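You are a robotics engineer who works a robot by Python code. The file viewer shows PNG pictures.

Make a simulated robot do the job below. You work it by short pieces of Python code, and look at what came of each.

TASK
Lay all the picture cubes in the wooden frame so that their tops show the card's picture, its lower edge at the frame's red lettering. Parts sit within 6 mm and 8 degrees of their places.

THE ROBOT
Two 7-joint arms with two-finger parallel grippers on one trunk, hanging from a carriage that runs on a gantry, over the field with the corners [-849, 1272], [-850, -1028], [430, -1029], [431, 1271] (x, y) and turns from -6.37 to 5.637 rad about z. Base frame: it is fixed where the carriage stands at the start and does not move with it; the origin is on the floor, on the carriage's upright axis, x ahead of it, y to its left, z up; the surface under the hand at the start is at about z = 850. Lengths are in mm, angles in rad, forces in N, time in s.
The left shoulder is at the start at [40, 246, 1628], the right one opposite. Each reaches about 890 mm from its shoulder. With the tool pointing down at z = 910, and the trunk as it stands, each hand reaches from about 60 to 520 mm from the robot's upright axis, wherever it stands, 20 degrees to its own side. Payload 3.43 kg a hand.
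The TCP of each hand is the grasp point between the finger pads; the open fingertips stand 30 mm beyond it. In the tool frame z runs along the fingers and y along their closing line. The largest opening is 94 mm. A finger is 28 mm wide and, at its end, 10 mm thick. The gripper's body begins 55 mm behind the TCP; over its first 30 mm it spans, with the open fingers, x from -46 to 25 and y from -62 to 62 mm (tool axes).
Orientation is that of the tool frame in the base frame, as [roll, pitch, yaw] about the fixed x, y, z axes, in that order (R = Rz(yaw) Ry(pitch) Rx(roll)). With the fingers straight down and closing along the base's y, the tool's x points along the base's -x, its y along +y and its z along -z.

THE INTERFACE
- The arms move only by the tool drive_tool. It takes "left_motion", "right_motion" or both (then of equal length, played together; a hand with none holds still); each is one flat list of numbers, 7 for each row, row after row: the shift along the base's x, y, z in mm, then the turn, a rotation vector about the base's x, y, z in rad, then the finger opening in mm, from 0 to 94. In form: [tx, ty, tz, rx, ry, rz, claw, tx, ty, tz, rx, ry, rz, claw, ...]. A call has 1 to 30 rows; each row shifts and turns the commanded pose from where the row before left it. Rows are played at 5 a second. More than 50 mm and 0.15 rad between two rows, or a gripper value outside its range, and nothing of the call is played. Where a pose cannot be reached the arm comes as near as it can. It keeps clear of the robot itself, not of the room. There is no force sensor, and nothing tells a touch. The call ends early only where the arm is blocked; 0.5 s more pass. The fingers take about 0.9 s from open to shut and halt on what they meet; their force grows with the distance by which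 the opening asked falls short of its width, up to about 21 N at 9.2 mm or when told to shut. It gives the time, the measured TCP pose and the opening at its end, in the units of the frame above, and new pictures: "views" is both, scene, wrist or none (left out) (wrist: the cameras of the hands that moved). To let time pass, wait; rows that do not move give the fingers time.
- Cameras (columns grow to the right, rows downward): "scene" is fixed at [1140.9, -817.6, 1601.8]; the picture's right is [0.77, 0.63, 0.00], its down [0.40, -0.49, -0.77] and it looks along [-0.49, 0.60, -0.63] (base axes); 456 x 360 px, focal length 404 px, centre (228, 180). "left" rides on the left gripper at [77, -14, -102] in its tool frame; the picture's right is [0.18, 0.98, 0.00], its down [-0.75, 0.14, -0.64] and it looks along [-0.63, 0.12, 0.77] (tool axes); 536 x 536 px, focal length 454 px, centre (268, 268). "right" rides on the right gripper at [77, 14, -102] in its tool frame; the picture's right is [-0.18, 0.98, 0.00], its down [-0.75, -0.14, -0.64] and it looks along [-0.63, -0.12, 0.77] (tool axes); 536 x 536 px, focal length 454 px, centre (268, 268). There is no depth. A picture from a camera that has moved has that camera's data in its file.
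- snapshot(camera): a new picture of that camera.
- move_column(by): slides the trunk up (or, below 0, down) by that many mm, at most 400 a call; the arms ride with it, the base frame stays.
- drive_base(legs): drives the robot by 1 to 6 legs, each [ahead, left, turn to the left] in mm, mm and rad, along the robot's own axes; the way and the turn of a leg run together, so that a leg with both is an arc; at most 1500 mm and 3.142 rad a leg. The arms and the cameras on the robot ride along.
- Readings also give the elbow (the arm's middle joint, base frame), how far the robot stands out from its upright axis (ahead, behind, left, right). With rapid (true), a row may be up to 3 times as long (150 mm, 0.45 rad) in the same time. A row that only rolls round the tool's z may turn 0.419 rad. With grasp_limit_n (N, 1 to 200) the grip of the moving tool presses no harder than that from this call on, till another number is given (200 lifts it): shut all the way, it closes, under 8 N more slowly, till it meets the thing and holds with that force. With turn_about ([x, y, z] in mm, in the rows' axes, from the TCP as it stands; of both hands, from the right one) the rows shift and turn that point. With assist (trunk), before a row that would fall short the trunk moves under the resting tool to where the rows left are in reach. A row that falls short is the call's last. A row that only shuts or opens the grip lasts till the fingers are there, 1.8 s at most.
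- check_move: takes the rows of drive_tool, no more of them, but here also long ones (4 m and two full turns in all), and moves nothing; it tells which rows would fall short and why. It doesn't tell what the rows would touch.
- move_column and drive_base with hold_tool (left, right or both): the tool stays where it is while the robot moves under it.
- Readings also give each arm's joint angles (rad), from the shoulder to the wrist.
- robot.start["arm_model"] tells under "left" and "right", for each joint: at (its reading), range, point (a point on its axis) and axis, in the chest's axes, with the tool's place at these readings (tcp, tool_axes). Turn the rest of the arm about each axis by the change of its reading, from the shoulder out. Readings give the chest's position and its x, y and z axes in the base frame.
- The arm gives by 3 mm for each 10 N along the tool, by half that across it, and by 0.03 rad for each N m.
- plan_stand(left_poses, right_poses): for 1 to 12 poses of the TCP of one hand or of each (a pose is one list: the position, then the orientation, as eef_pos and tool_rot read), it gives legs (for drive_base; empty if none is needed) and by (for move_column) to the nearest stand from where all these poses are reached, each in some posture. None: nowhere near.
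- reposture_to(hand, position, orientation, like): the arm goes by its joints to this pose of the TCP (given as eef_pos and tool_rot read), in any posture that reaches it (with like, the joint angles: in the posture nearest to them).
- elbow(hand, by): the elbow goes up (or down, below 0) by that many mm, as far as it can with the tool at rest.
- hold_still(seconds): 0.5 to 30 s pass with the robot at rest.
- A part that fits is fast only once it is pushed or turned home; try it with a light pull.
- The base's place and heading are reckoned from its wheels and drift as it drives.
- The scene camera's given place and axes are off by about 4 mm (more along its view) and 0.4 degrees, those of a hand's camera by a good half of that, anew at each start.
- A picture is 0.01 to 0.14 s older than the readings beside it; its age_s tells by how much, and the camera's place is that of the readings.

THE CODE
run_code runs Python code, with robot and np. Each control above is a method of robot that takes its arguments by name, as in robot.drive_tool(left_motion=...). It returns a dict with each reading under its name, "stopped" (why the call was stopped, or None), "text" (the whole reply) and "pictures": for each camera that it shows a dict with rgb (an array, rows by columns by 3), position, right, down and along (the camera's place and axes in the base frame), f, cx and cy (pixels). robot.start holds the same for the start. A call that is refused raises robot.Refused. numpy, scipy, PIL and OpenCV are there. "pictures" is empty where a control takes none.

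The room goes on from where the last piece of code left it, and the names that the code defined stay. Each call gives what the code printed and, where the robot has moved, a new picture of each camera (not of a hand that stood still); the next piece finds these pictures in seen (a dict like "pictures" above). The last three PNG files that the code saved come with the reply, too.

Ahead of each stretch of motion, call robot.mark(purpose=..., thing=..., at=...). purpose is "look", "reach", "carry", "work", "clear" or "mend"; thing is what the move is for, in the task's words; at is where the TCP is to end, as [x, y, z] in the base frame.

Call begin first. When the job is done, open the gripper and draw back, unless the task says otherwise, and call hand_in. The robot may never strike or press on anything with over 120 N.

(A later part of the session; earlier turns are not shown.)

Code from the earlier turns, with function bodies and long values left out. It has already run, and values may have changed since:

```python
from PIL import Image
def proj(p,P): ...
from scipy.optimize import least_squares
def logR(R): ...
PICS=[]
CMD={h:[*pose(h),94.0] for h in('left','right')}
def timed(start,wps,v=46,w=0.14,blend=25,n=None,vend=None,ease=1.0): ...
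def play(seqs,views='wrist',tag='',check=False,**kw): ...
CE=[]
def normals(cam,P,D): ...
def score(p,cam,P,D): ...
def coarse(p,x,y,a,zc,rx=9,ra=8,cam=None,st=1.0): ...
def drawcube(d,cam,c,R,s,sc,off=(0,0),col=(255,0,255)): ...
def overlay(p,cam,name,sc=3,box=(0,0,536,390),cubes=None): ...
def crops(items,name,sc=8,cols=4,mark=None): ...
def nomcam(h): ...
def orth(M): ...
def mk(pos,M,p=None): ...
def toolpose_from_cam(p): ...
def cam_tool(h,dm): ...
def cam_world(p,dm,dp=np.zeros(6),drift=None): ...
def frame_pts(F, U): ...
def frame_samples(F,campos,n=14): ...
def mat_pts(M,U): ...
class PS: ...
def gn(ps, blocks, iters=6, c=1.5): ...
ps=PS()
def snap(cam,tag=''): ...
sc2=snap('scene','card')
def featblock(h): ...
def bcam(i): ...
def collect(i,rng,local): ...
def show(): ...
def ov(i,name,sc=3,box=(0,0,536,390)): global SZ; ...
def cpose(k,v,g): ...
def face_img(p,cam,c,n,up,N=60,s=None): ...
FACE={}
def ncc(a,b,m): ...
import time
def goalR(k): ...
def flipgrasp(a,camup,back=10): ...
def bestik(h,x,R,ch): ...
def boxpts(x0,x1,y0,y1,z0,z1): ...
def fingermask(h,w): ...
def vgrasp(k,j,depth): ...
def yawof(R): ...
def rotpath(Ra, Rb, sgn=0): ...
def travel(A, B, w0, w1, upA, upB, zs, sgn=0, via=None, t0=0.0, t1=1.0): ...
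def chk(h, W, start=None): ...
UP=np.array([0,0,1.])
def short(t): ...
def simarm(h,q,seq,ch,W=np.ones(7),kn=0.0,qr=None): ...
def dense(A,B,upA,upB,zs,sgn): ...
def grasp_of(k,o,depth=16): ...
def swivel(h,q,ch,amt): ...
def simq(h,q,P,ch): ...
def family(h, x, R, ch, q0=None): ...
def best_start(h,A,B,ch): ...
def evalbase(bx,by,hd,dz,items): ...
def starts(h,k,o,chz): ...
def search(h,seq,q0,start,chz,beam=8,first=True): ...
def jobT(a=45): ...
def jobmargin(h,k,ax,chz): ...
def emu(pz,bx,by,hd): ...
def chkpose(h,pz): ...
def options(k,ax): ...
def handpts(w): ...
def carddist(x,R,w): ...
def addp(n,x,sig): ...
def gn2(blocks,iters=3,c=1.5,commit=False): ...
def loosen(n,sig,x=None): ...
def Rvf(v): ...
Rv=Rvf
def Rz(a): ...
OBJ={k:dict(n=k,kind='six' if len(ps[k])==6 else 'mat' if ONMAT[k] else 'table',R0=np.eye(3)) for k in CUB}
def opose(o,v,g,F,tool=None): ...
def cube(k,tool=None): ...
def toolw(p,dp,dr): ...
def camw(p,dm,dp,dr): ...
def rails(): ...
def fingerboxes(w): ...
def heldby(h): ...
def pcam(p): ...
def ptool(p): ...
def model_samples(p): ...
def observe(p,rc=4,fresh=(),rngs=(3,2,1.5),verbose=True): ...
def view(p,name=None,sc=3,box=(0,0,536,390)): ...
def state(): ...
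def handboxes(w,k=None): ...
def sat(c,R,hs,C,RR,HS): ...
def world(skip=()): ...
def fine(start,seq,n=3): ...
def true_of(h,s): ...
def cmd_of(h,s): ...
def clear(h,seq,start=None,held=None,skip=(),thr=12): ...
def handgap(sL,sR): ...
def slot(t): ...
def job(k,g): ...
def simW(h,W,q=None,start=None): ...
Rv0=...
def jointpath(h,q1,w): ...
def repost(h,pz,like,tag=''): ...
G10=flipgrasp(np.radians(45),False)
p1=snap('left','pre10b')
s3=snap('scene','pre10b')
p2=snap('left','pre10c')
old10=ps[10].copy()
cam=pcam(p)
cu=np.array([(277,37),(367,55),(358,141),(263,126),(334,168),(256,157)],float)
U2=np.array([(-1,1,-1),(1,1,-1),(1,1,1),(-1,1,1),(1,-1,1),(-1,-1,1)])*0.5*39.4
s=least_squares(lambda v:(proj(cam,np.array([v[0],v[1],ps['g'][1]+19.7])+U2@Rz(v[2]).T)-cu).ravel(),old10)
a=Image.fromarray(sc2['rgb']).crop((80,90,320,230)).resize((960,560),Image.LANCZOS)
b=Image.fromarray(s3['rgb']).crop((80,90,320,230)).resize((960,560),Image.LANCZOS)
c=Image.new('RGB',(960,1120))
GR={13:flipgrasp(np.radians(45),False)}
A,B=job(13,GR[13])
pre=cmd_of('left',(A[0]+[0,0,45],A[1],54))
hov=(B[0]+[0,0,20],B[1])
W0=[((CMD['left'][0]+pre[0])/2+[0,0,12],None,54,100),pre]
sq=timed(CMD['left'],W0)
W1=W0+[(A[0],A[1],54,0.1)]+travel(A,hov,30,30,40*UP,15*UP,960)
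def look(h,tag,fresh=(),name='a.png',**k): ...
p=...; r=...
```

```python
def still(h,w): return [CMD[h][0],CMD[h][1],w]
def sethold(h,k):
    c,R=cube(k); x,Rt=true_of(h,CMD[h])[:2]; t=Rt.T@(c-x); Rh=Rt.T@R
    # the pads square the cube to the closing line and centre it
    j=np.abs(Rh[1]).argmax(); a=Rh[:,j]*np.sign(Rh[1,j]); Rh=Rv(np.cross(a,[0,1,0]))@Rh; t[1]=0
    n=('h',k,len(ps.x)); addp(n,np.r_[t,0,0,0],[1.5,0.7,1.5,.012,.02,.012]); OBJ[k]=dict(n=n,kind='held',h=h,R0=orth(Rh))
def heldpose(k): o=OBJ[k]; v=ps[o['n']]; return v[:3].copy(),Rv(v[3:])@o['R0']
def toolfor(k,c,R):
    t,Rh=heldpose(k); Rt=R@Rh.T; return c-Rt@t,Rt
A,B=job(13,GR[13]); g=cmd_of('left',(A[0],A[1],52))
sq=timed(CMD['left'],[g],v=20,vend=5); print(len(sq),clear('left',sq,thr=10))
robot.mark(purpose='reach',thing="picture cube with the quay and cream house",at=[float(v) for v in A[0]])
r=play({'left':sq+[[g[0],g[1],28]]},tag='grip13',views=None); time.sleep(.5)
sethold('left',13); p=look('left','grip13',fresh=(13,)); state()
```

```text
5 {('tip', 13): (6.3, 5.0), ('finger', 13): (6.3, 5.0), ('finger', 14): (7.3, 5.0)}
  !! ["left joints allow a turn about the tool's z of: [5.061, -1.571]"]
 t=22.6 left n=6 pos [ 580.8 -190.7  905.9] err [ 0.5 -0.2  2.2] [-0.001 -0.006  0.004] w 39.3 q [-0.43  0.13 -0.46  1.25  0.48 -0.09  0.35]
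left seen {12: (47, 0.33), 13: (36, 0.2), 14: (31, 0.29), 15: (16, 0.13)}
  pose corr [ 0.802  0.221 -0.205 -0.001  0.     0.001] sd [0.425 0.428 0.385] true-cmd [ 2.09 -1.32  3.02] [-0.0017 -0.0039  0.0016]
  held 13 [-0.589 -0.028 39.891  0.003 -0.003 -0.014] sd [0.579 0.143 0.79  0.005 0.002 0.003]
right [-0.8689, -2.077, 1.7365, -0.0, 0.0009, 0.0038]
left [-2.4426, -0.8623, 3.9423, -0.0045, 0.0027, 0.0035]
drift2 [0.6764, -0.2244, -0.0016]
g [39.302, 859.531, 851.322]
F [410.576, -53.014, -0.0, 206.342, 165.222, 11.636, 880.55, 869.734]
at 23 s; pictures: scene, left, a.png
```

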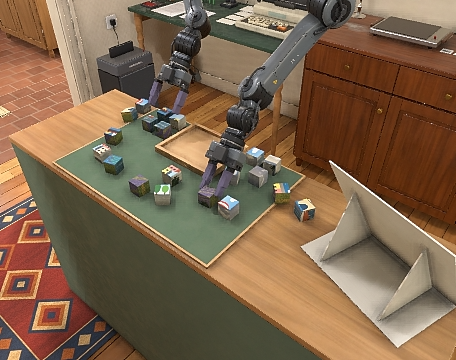

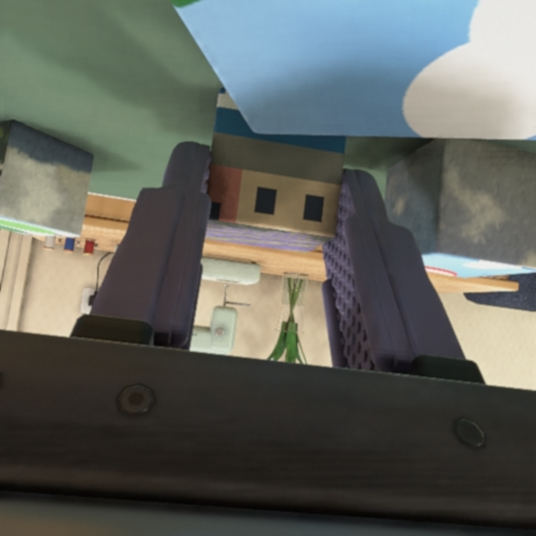

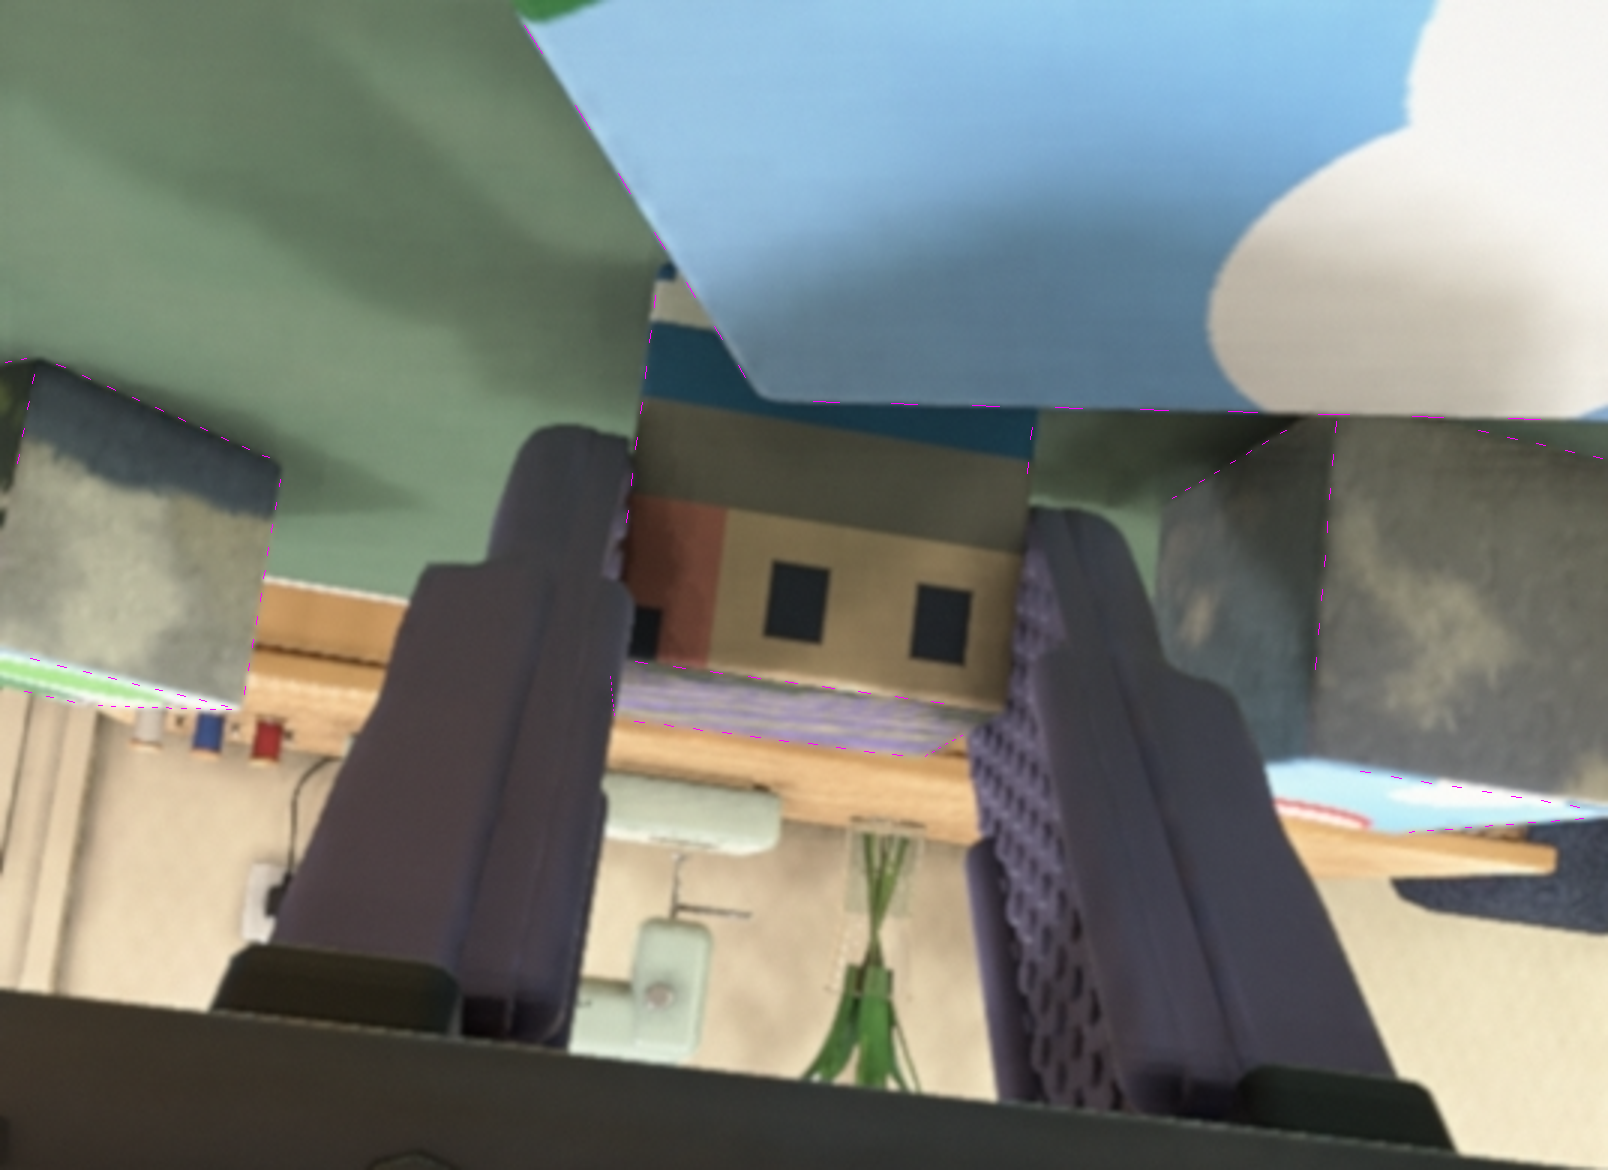

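```python
# cubes: 40 mm with rounded edges
RB=0.85
def cube_samples(c,R,s,campos,n=8,toponly=False):
    U=[];D=[]
    for p0,d,na,nb in CE:
        m=c+R@p0*s; v=R.T@(campos-m); v/=np.linalg.norm(v); ca=v@na; cb=v@nb
        if max(ca,cb)<0.02: continue
        if 0<ca<0.08 and cb<0 or 0<cb<0.08 and ca<0: continue
        if 0<min(ca,cb)<0.05: continue
        if min(ca,cb)>0: ns=(na+nb)/np.sqrt(2)
        else: ns=np.cross(v,d); ns/=np.linalg.norm(ns); ns*=np.sign(ns@(na+nb))
        o=RB*(ns-na-nb)/s
        for t in np.linspace(-0.42,0.42,n): U.append(p0+d*t+o); D.append(d)
    return np.array(U),np.array(D)
C=np.linalg.inv(ps.L); i0=ps.i['g'].start; C[i0,:]=0; C[:,i0]=0; C[i0,i0]=0.1**2; ps.x[i0]=ps.m[i0]=40.0
for j in(1,2): ps.x[i0+j]-=0.3; ps.m[i0+j]-=0.3; C[i0+j,i0+j]+=0.3**2
for k,o in OBJ.items():
    i=ps.i[o['n']].start; C[i,i]+=.3**2; C[i+1,i+1]+=.3**2; C[i+2,i+2]+=.004**2
i=ps.i['F'].start; C[i+7,i+7]+=.3**2
ps.L=np.linalg.inv(C); SZ=40.0
def occluded(P,campos,boxes):
    o=np.zeros(len(P),bool)
    for c,R,hs in boxes:
        a=(P-c)@R; d=(campos-P)@R; d=np.where(abs(d)<1e-9,1e-9,d)
        t0=(-hs-a)/d; t1=(hs-a)/d
        o|=(np.maximum(np.minimum(t0,t1).max(1),0.0)<np.minimum(np.maximum(t0,t1).min(1),1))
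    return o
def fingerboxes(w):
    g=w/2+0.3+(w-40)*0.022
    return [boxpts(-14.7,14.7,s*g,s*(g+11.8),-5,30.3) for s in(-1,1)]+[boxpts(-17.5,17.5,s*(g-0.3),s*(g+17.5),-60,8) for s in(-1,1)]
PX=PY=41.0
def slot(t,off=(0,0)):
    F=ps['F']; return np.array([F[0],F[1],F[7]+20])+Rz(F[2])@[(2-t[1])*PX+off[0],(t[0]-1.5)*PY+off[1],0]
def carryW(h,k,off,lift,sgn=0,up=40,zs=None,inn=15):
    x,R=toolfor(k,slot(FACE[k]['t'],off)+[0,0,lift],goalR(k)); Bc=cmd_of(h,(x,R))
    return travel(CMD[h],Bc,28,28,up*UP,inn*UP,zs or max(Bc[0][2]+inn+10,CMD[h][0][2]+up+10),sgn)
W=carryW('left',13,(-2,0),17,up=38,zs=975); sq=timed(CMD['left'],W,vend=14)
print(clear('left',sq,held=heldpose(13),thr=15),handgap(sq,[CMD['right']]))
r=play({'left':sq},check=True)
```

```text
{('finger', 14): (14.6, 0.3), ('cam', 17): (13.5, 0.3), ('cube', 'mat'): (6.9, 0.3), ('cube', 15): (3.8, 7.7), ('cube', 'rail1'): (6.2, 14.0)} (121, 'body', 'finger', 14.0)
14 rows: every row is in reach
at 23 s; pictures: scene
```

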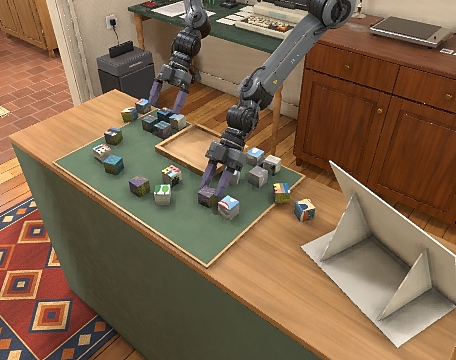

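```python
def carryW(h,k,off,lift,sgn=0,up=42,zs=955,inn=15,via=None,t0=0,t1=1):
    t,Rh=heldpose(k); x0,R0=true_of(h,CMD[h])[:2]; c1=slot(FACE[k]['t'],off)+[0,0,lift]; R1=goalR(k)@Rh.T
    W=travel((x0+R0@t,R0),(c1,R1),28,28,up*UP,inn*UP,zs,sgn,via,t0,t1)
    return [(*cmd_of(h,(w[0]-w[1]@t,w[1]))[:2],*w[2:]) for w in W]
W=carryW('left',13,(-2,0),17,zs=962); sq=timed(CMD['left'],W,vend=14)
cl=clear('left',sq,held=heldpose(13),thr=20); print(cl)
r=play({'left':sq},check=True)
if 'every row' in r['text'] and cl.get(('cube',15),(20,))[0]>12:
    robot.mark(purpose='carry',thing="picture cube with the quay and cream house",at=[float(v) for v in sq[-1][0]])
    r=play({'left':sq},tag='hov13',views=None); time.sleep(.5); loosen(OBJ[13]['n'],[.3,.1,.3,.003,.01,.003]); p=look('left','hov13',fresh=(13,)); state()
```

```text
{('tip', 14): (18.7, 0.3), ('finger', 14): (14.6, 0.3), ('cam', 15): (17.6, 0.3), ('cam', 17): (13.5, 0.3), ('cube', 'mat'): (7.0, 0.3), ('cube', 'table'): (15.2, 0.3), ('cube', 'rail1'): (6.2, 14.0), ('cube', 'floor'): (17.0, 14.0)}
14 rows: every row is in reach
  !! ["left joints allow a turn about the tool's z of: [4.538, -1.222]"]
 t=25.9 left n=14 pos [490.6 -59.2 935.5] err [ 2.2 -0.1  3.2] [-0.001  0.001  0.002] w 39.3 q [-0.18 -0.15 -0.24  1.12  0.31 -1.74 -0.01]
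left seen {13: (41, 0.25), 15: (6, 0.13), 16: (74, 0.37), 17: (13, 0.21), 'F': (69, 0.16)}
  pose corr [-0.09   0.802 -0.716 -0.002  0.003  0.003] sd [0.374 0.658 0.533] true-cmd [ 2.3  -0.47  2.74] [-0.003   0.0032  0.0005]
  held 13 [-0.133 -0.086 39.965  0.004  0.005 -0.005] sd [0.421 0.151 0.544 0.004 0.002 0.003]
right [-1.2073, -2.1346, 2.4931, -0.0001, 0.0008, 0.0043]
left [-2.7592, -0.658, 4.7024, -0.0035, 0.0023, 0.0041]
drift2 [0.3363, 0.2617, -0.0009]
g [39.953, 858.906, 850.614]
F [410.48, -53.304, -0.001, 206.296, 165.231, 11.586, 880.161, 869.307]
at 26 s; pictures: scene, left, a.png
```

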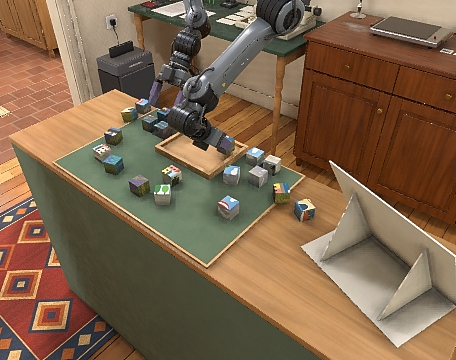

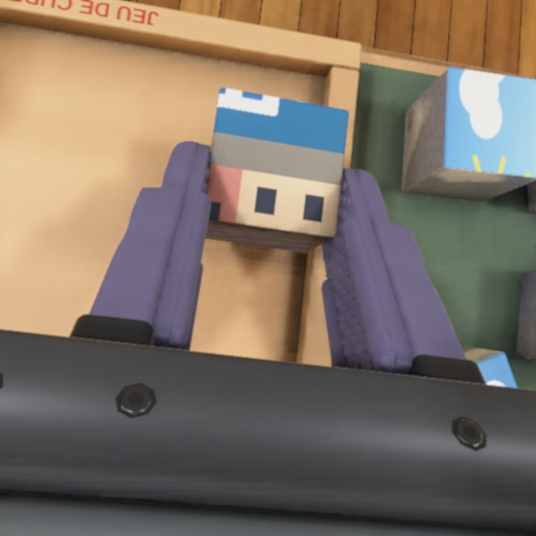

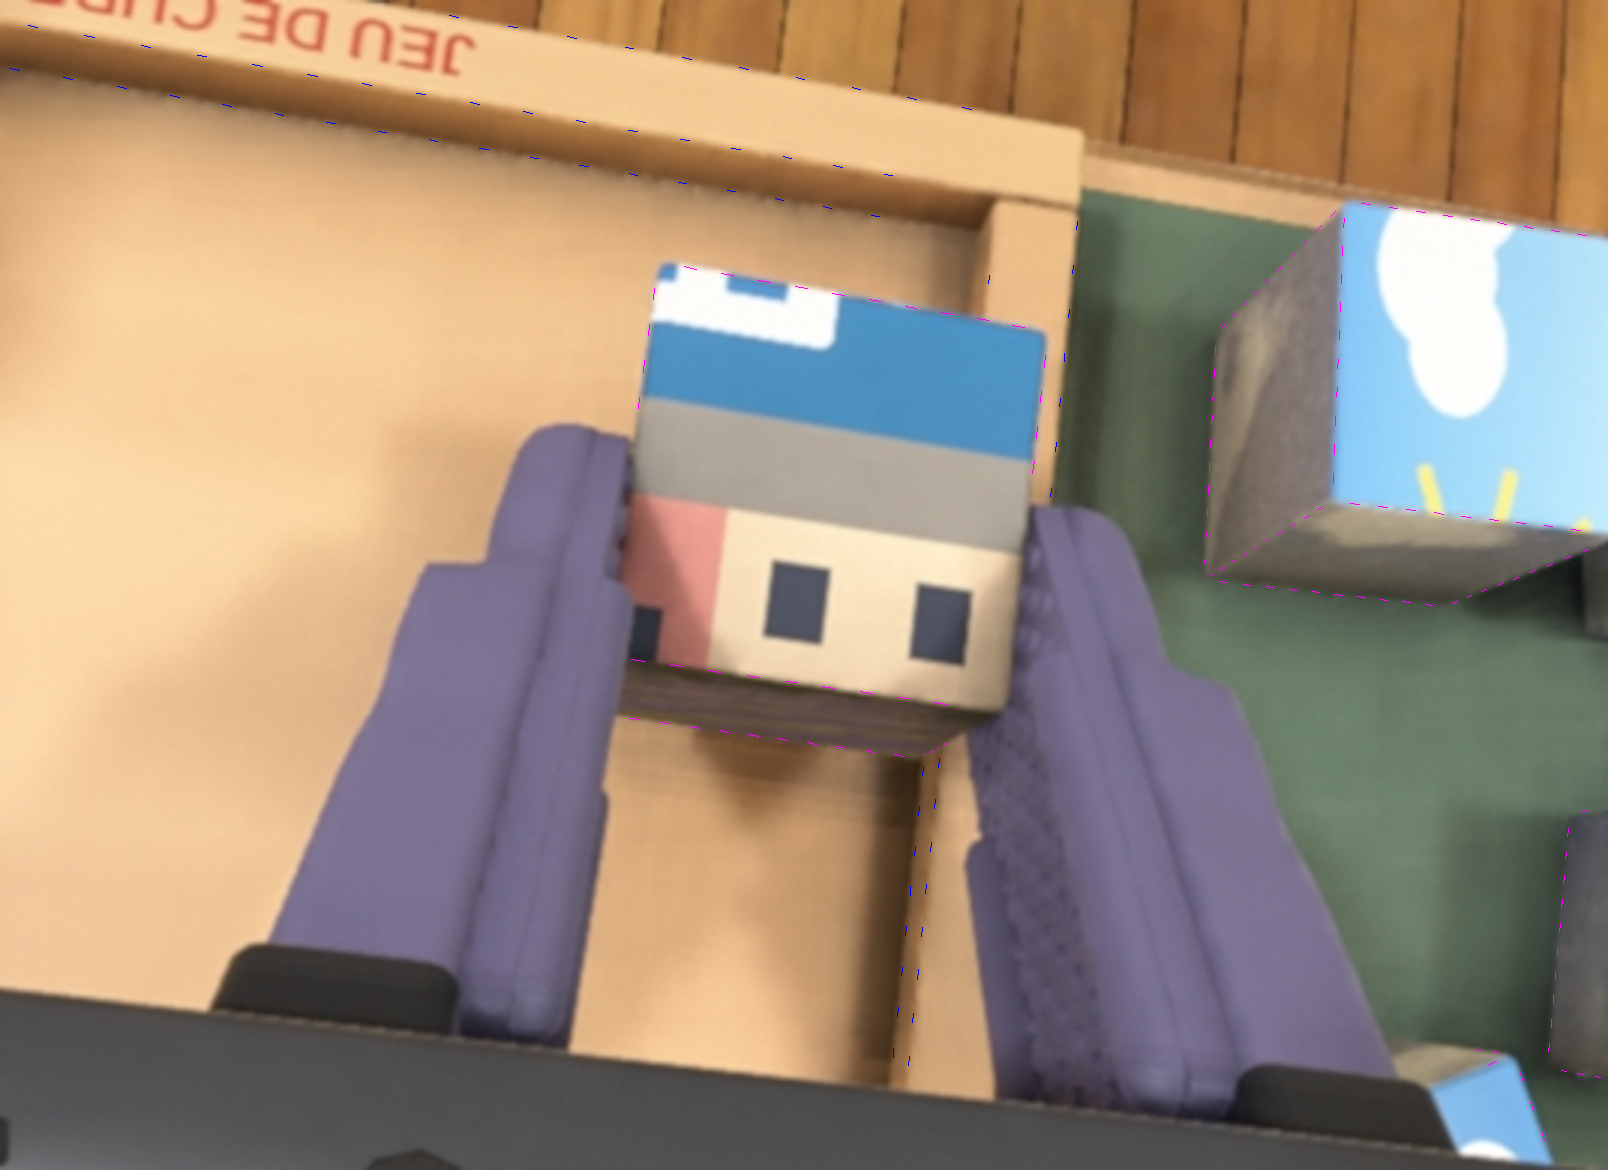

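```python
OFFX={0:.6,1:1.2,2:-1.8,3:-1.2,4:-.6}; OFFY={0:-.6,1:-1.2,2:1.2,3:.6}
def offs(k):
    r,c=FACE[k]['t']; return np.array([1.8 if (r,c)==(1,2) else OFFX[c],OFFY[r]])
def rel(k,h=None):
    c,R=cube(k,true_of(h,CMD[h])[:2] if h else None); d=c-slot(FACE[k]['t']); e=np.degrees(logR(R@goalR(k).T))
    return f"cube {k} {FACE[k]['t']} off {d.round(2)} turn(deg) {e.round(2)}"
def at(h,k,off,z,w=28,bl=None):
    x,R=toolfor(k,slot(FACE[k]['t'],off)+[0,0,z],goalR(k)); s=cmd_of(h,(x,R,w)); return (*s,bl) if bl is not None else s
FR=ps['F'].copy()
print(rel(13,'left'))
o=offs(13); sq=[list(at('left',13,o+[-1.8,0],10)),list(at('left',13,o+[-1.2,0],5)),list(at('left',13,o+[-.3,0],2)),list(at('left',13,o,0.4))]
print(clear('left',sq,held=heldpose(13),thr=6))
robot.mark(purpose='carry',thing="picture cube with the quay and cream house",at=[float(v) for v in sq[-1][0]])
r=play({'left':sq},tag='set13',views=None); time.sleep(.5); loosen(OBJ[13]['n'],[.2,.1,.2,.003,.005,.003]); p=look('left','set13'); print(rel(13,'left')); state()
```

```text
cube 13 (2, 0) off [-1.93  1.53 17.38] turn(deg) [ 0.37  0.85 -0.4 ]
{('cube', 'rail1'): (0.6, 4.0), ('cube', 'floor'): (0.4, 4.0)}
  !! ["left joints allow a turn about the tool's z of: [4.712, -0.698]"]
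 t=26.9 left n=4 pos [491.7 -59.7 918.2] err [ 1.  -0.5  2.7] [0.003 0.001 0.002] w 39.3 q [-0.14 -0.16 -0.22  1.02  0.31 -1.68  0.  ]
left seen {13: (37, 0.28), 15: (9, 0.19), 16: (64, 0.35), 'F': (48, 0.19)}
  pose corr [-0.251  0.508  0.162 -0.001  0.003  0.001] sd [0.345 0.536 0.463] true-cmd [ 1.26 -0.2   2.92] [-0.0012  0.0041  0.002 ]
  held 13 [-0.043 -0.134 40.136  0.004  0.009 -0.002] sd [0.391 0.148 0.484 0.004 0.003 0.003]
cube 13 (2, 0) off [-0.49  1.71  0.72] turn(deg) [ 0.32  0.13 -0.03]
right [-1.2038, -2.1412, 2.6724, -0.0002, 0.0008, 0.0046]
left [-2.7367, -0.5637, 4.8799, -0.003, 0.0022, 0.0046]
drift2 [0.1423, 0.4022, -0.0006]
g [39.937, 858.725, 850.458]
F [410.409, -53.277, -0.001, 206.288, 165.222, 11.596, 880.01, 869.154]
at 27 s; pictures: scene, left, a.png
```

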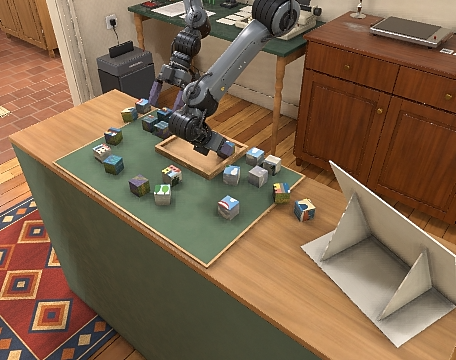

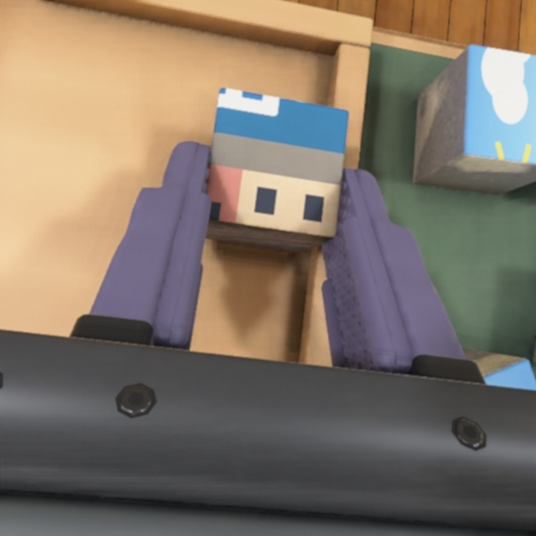

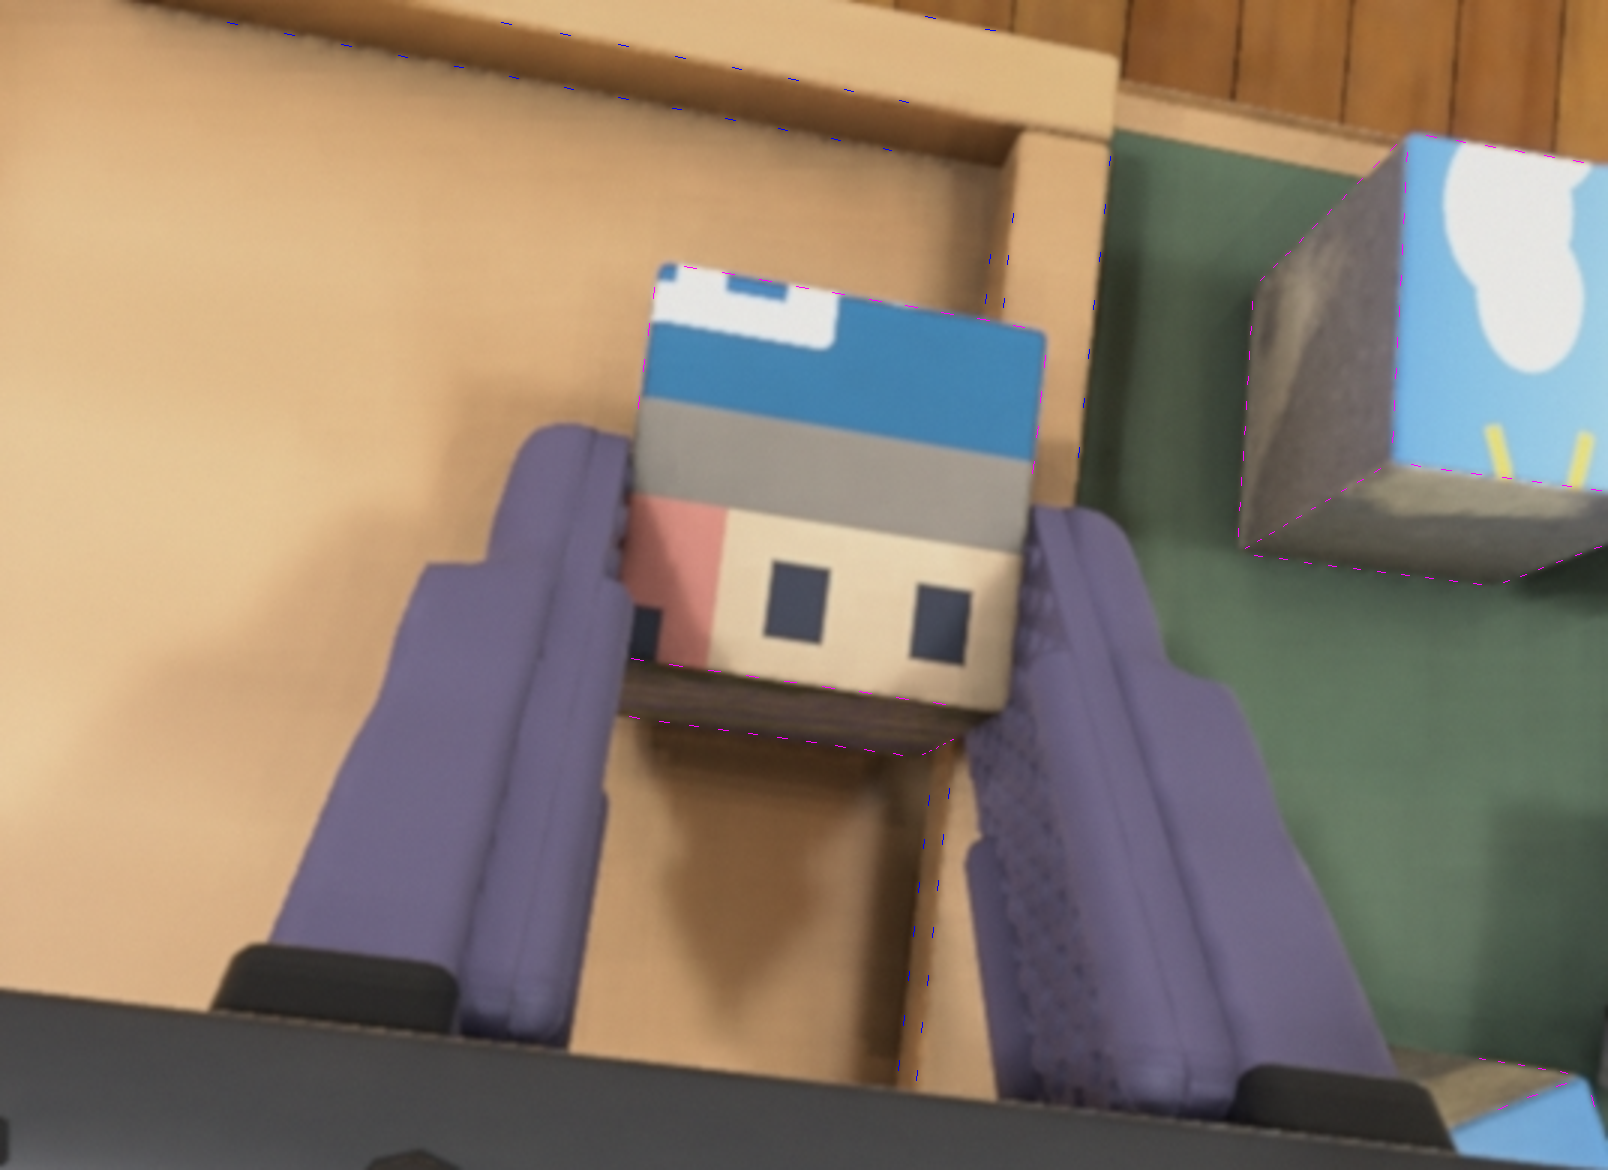

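```python
def setplaced(h,k,sig=(.6,.6,.012)):
    c,R=cube(k,true_of(h,CMD[h])[:2]); G=goalR(k); a=logR(R@G.T)[2]
    n=('f',k,len(ps.x)); addp(n,[c[0],c[1],a],sig); OBJ[k]=dict(n=n,kind='frame',R0=G)
pr_=look('right','pre5b',name=None)
GR[5]=flipgrasp(np.radians(40),False); A,B=job(5,GR[5])
sR=[list(cmd_of('right',(A[0]+[0,0,z],A[1],50))) for z in(60,52,42,30,16,5,0)]
print(clear('right',sR,thr=8))
fin=list(at('left',13,offs(13)+[0,.3],0.3))
sL=[fin]+[[fin[0],fin[1],52]]*6
robot.mark(purpose='reach',thing="picture cube with the big arch",at=[float(v) for v in A[0]])
r=play({'left':sL+[sL[-1]],'right':sR+[[sR[-1][0],sR[-1][1],28]]},tag='rel13',views=None); time.sleep(.5)
setplaced('left',13); sethold('right',5)
p=look('left','rel13',fresh=(13,)); print(rel(13)); p=look('right','grip5',fresh=(5,),name='b.png'); state()
```

```text
right seen {3: (59, 0.31), 5: (42, 0.3), 7: (32, 0.18), 8: (33, 0.34), 9: (45, 0.16), 11: (7, 0.08), 'F': (57, 0.14), 'M': (18, 0.22)}
  pose corr [-0.47  -0.145  0.476  0.001 -0.     0.   ] sd [0.381 0.422 0.334] true-cmd [-0.07 -0.3   1.  ] [0.0011 0.0002 0.0008]
{('tip', 3): (4.8, 5.0), ('tip', 5): (5.1, 7.0), ('finger', 3): (1.2, 7.0), ('finger', 5): (5.1, 7.0)}
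  !! ["left joints allow a turn about the tool's z of: [4.712, -0.698]", "right joints allow a turn about the tool's z of: [2.443, -4.363]"]
 t=29.4 left n=8 pos [494.  -59.6 917.6] err [ 2.3 -0.3  2.8] [ 0.    -0.001  0.001] w 51.9 q [-0.15 -0.16 -0.23  1.03  0.31 -1.68  0.  ]
 t=29.4 right n=8 pos [244.5 -36.5 908.8] err [0.7 1.1 0.7] [ 0.002  0.001 -0.002] w 39.2 q [-0.58  0.28 -0.76  1.33  0.59 -0.07  0.36]
left seen {13: (61, 0.28), 16: (58, 0.35), 'F': (48, 0.22)}
  pose corr [-0.513  0.16  -0.183 -0.003  0.002 -0.001] sd [0.311 0.463 0.393] true-cmd [1.56 0.49 3.17] [-0.0046  0.0005  0.0004]
cube 13 (2, 0) off [ 0.91  1.12 -0.09] turn(deg) [0.  0.  0.1]
right seen {3: (13, 0.38), 4: (7, 0.17), 5: (21, 0.1), 6: (27, 0.14), 8: (18, 0.42), 9: (24, 0.24), 10: (10, 0.92), 'F': (57, 0.2)}
  pose corr [-0.263 -1.232  0.569 -0.     0.    -0.001] sd [0.336 0.402 0.307] true-cmd [ 0.8  -1.27  0.49] [ 0.0004  0.0028 -0.0031]
  held 5 [ 0.183  0.049 40.095 -0.002 -0.008  0.005] sd [0.848 0.319 1.148 0.01  0.004 0.007]
right [-1.4225, -2.1737, 2.9329, -0.0002, 0.0009, 0.0048]
left [-2.8989, -0.4835, 5.152, -0.003, 0.0018, 0.005]
drift2 [-0.2016, 0.4117, -0.0005]
g [39.799, 858.497, 850.153]
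F [410.231, -53.454, -0.001, 206.405, 165.28, 11.552, 879.738, 868.791]
at 29 s; pictures: scene, right, left, a.png, b.png
```

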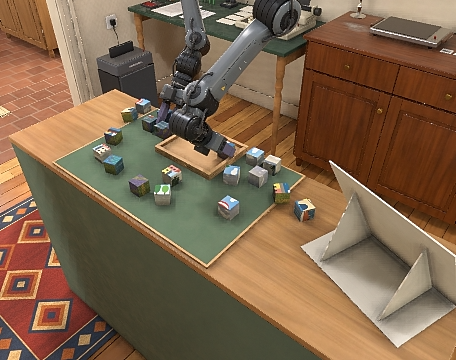

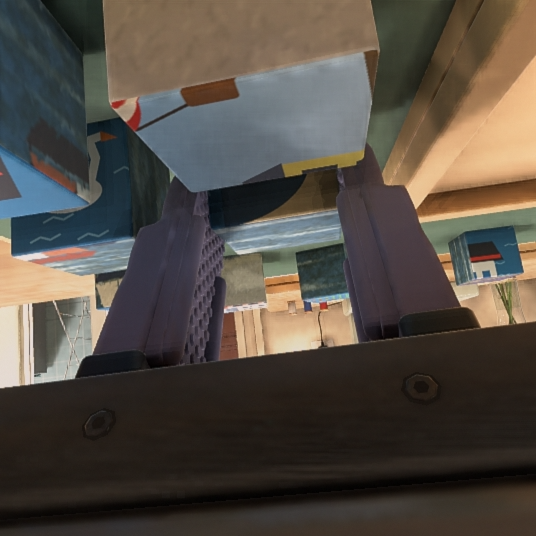

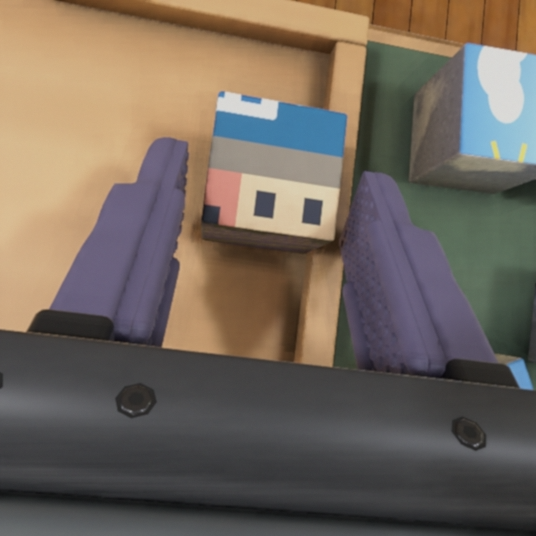

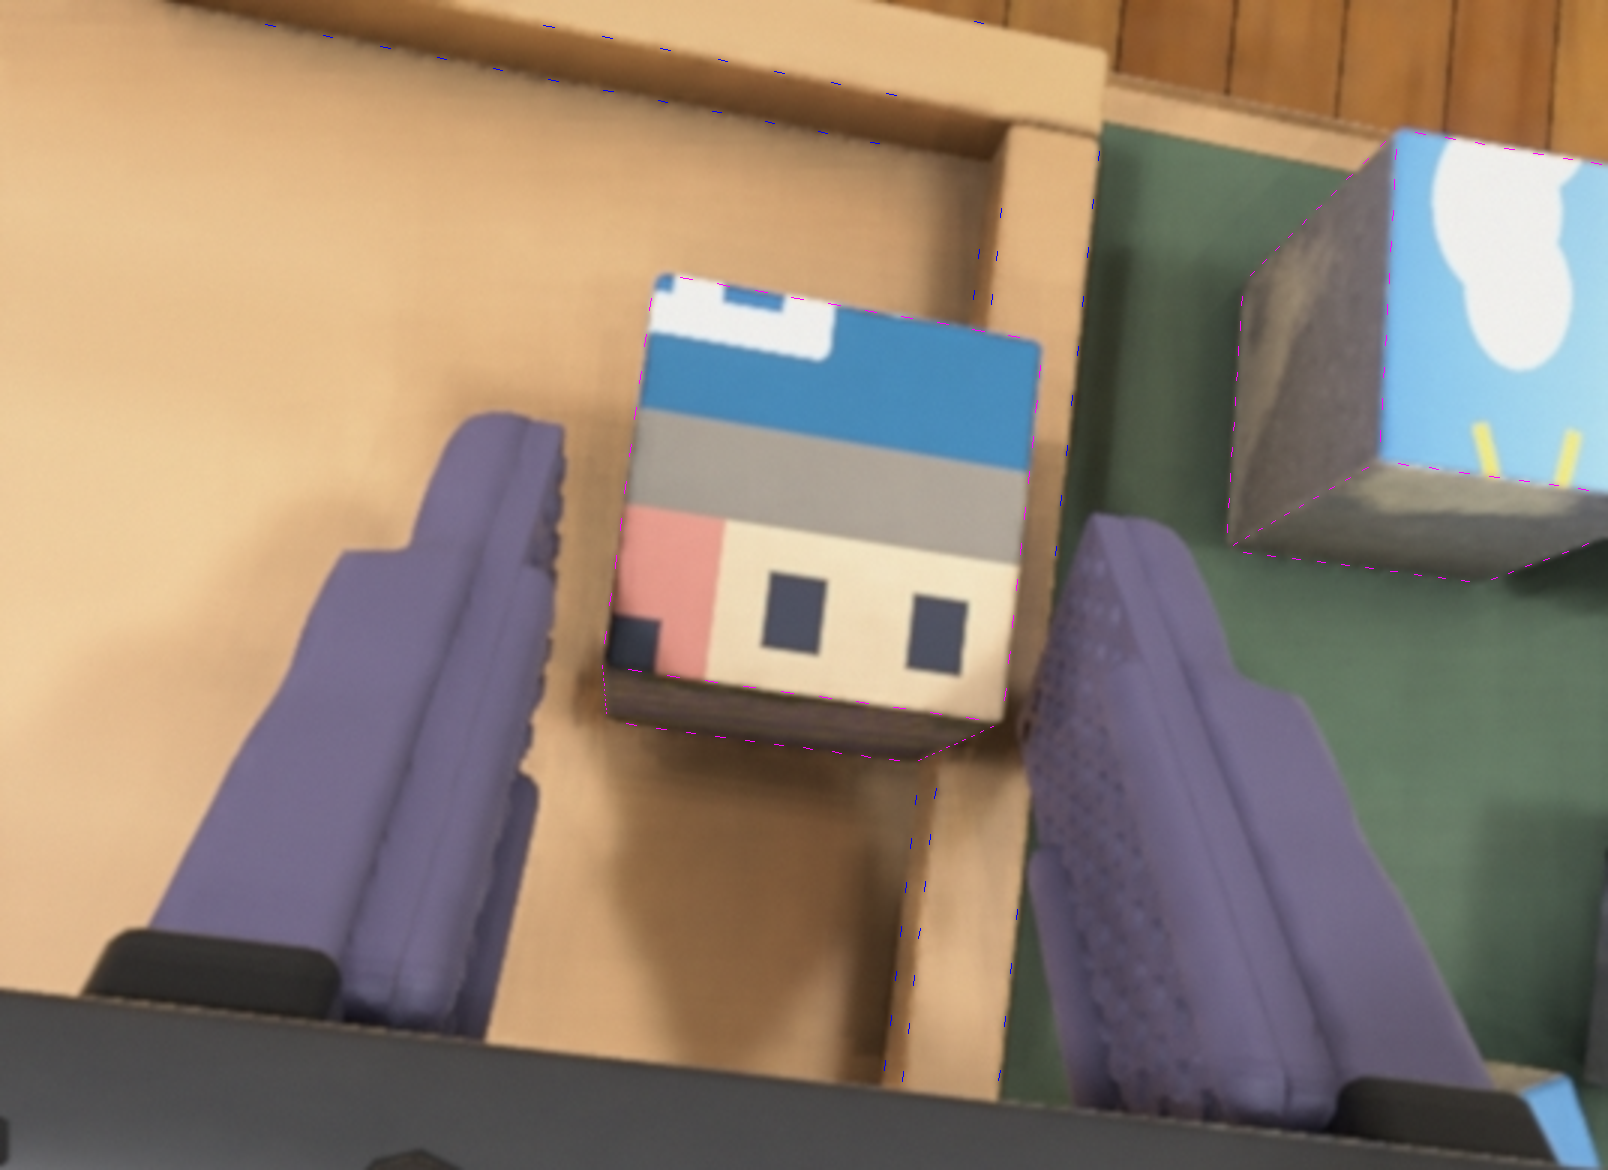

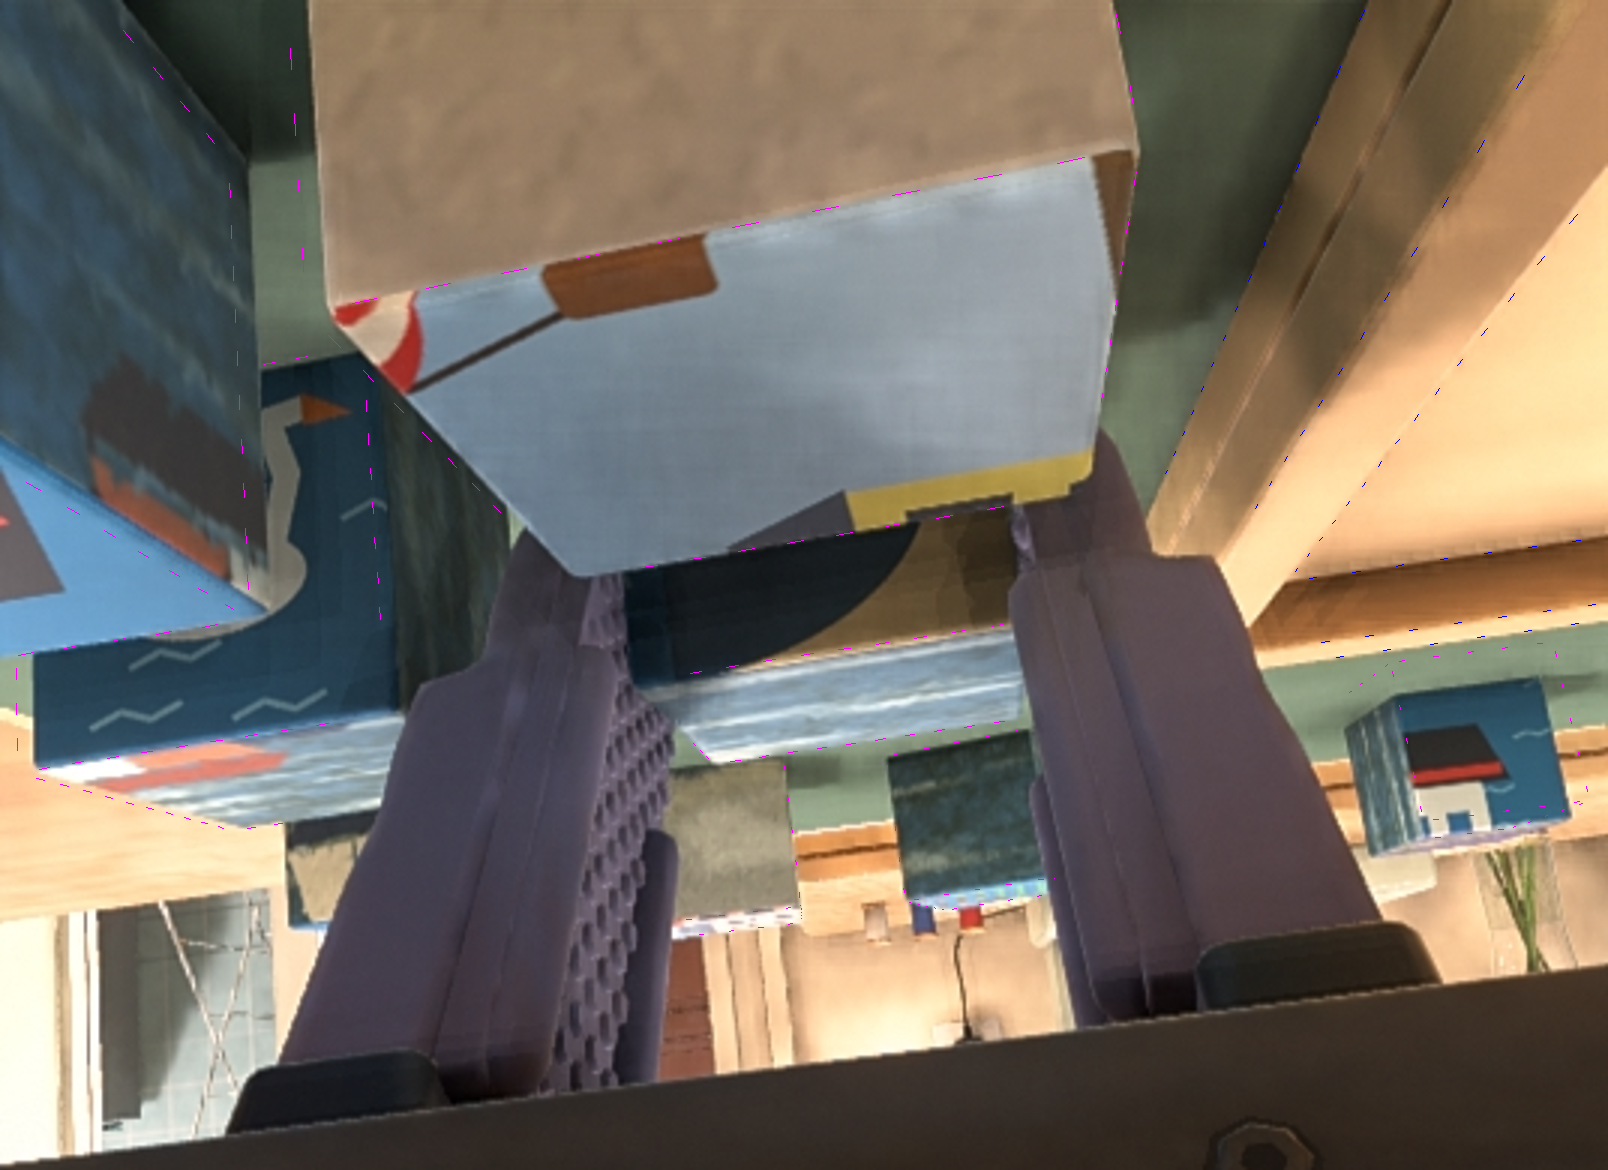

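```python
def scam(p): return cam_world(p,ps['scene'])
def scenecheck(name='c.png',box=(80,85,330,235),sc=6):
    p=snap('scene','chk'); cam=scam(p)
    overlay(p,cam,name,sc,box,[cube(k) for k,o in OBJ.items() if o['kind']!='held']); return p
s4=scenecheck(); print(ps[10])
cam=scam(s4); c,R=cube(10); print(coarse(s4,c[0],c[1]-25,np.degrees(ps[10][2]),c[2],rx=35,ra=10,cam=cam))
print(coarse(s3,c[0],c[1],np.degrees(ps[10][2]),c[2],rx=8,ra=6,cam=cam))
```

```text
[ 392.4360241  -267.72975847   -0.04933013]
(np.float64(407.43602410138976), np.float64(-305.7297584714869), np.float64(-2.826408350340914))
(np.float64(394.43602410138976), np.float64(-270.7297584714869), np.float64(-4.826408350340914))
at 29 s; pictures: c.png
```

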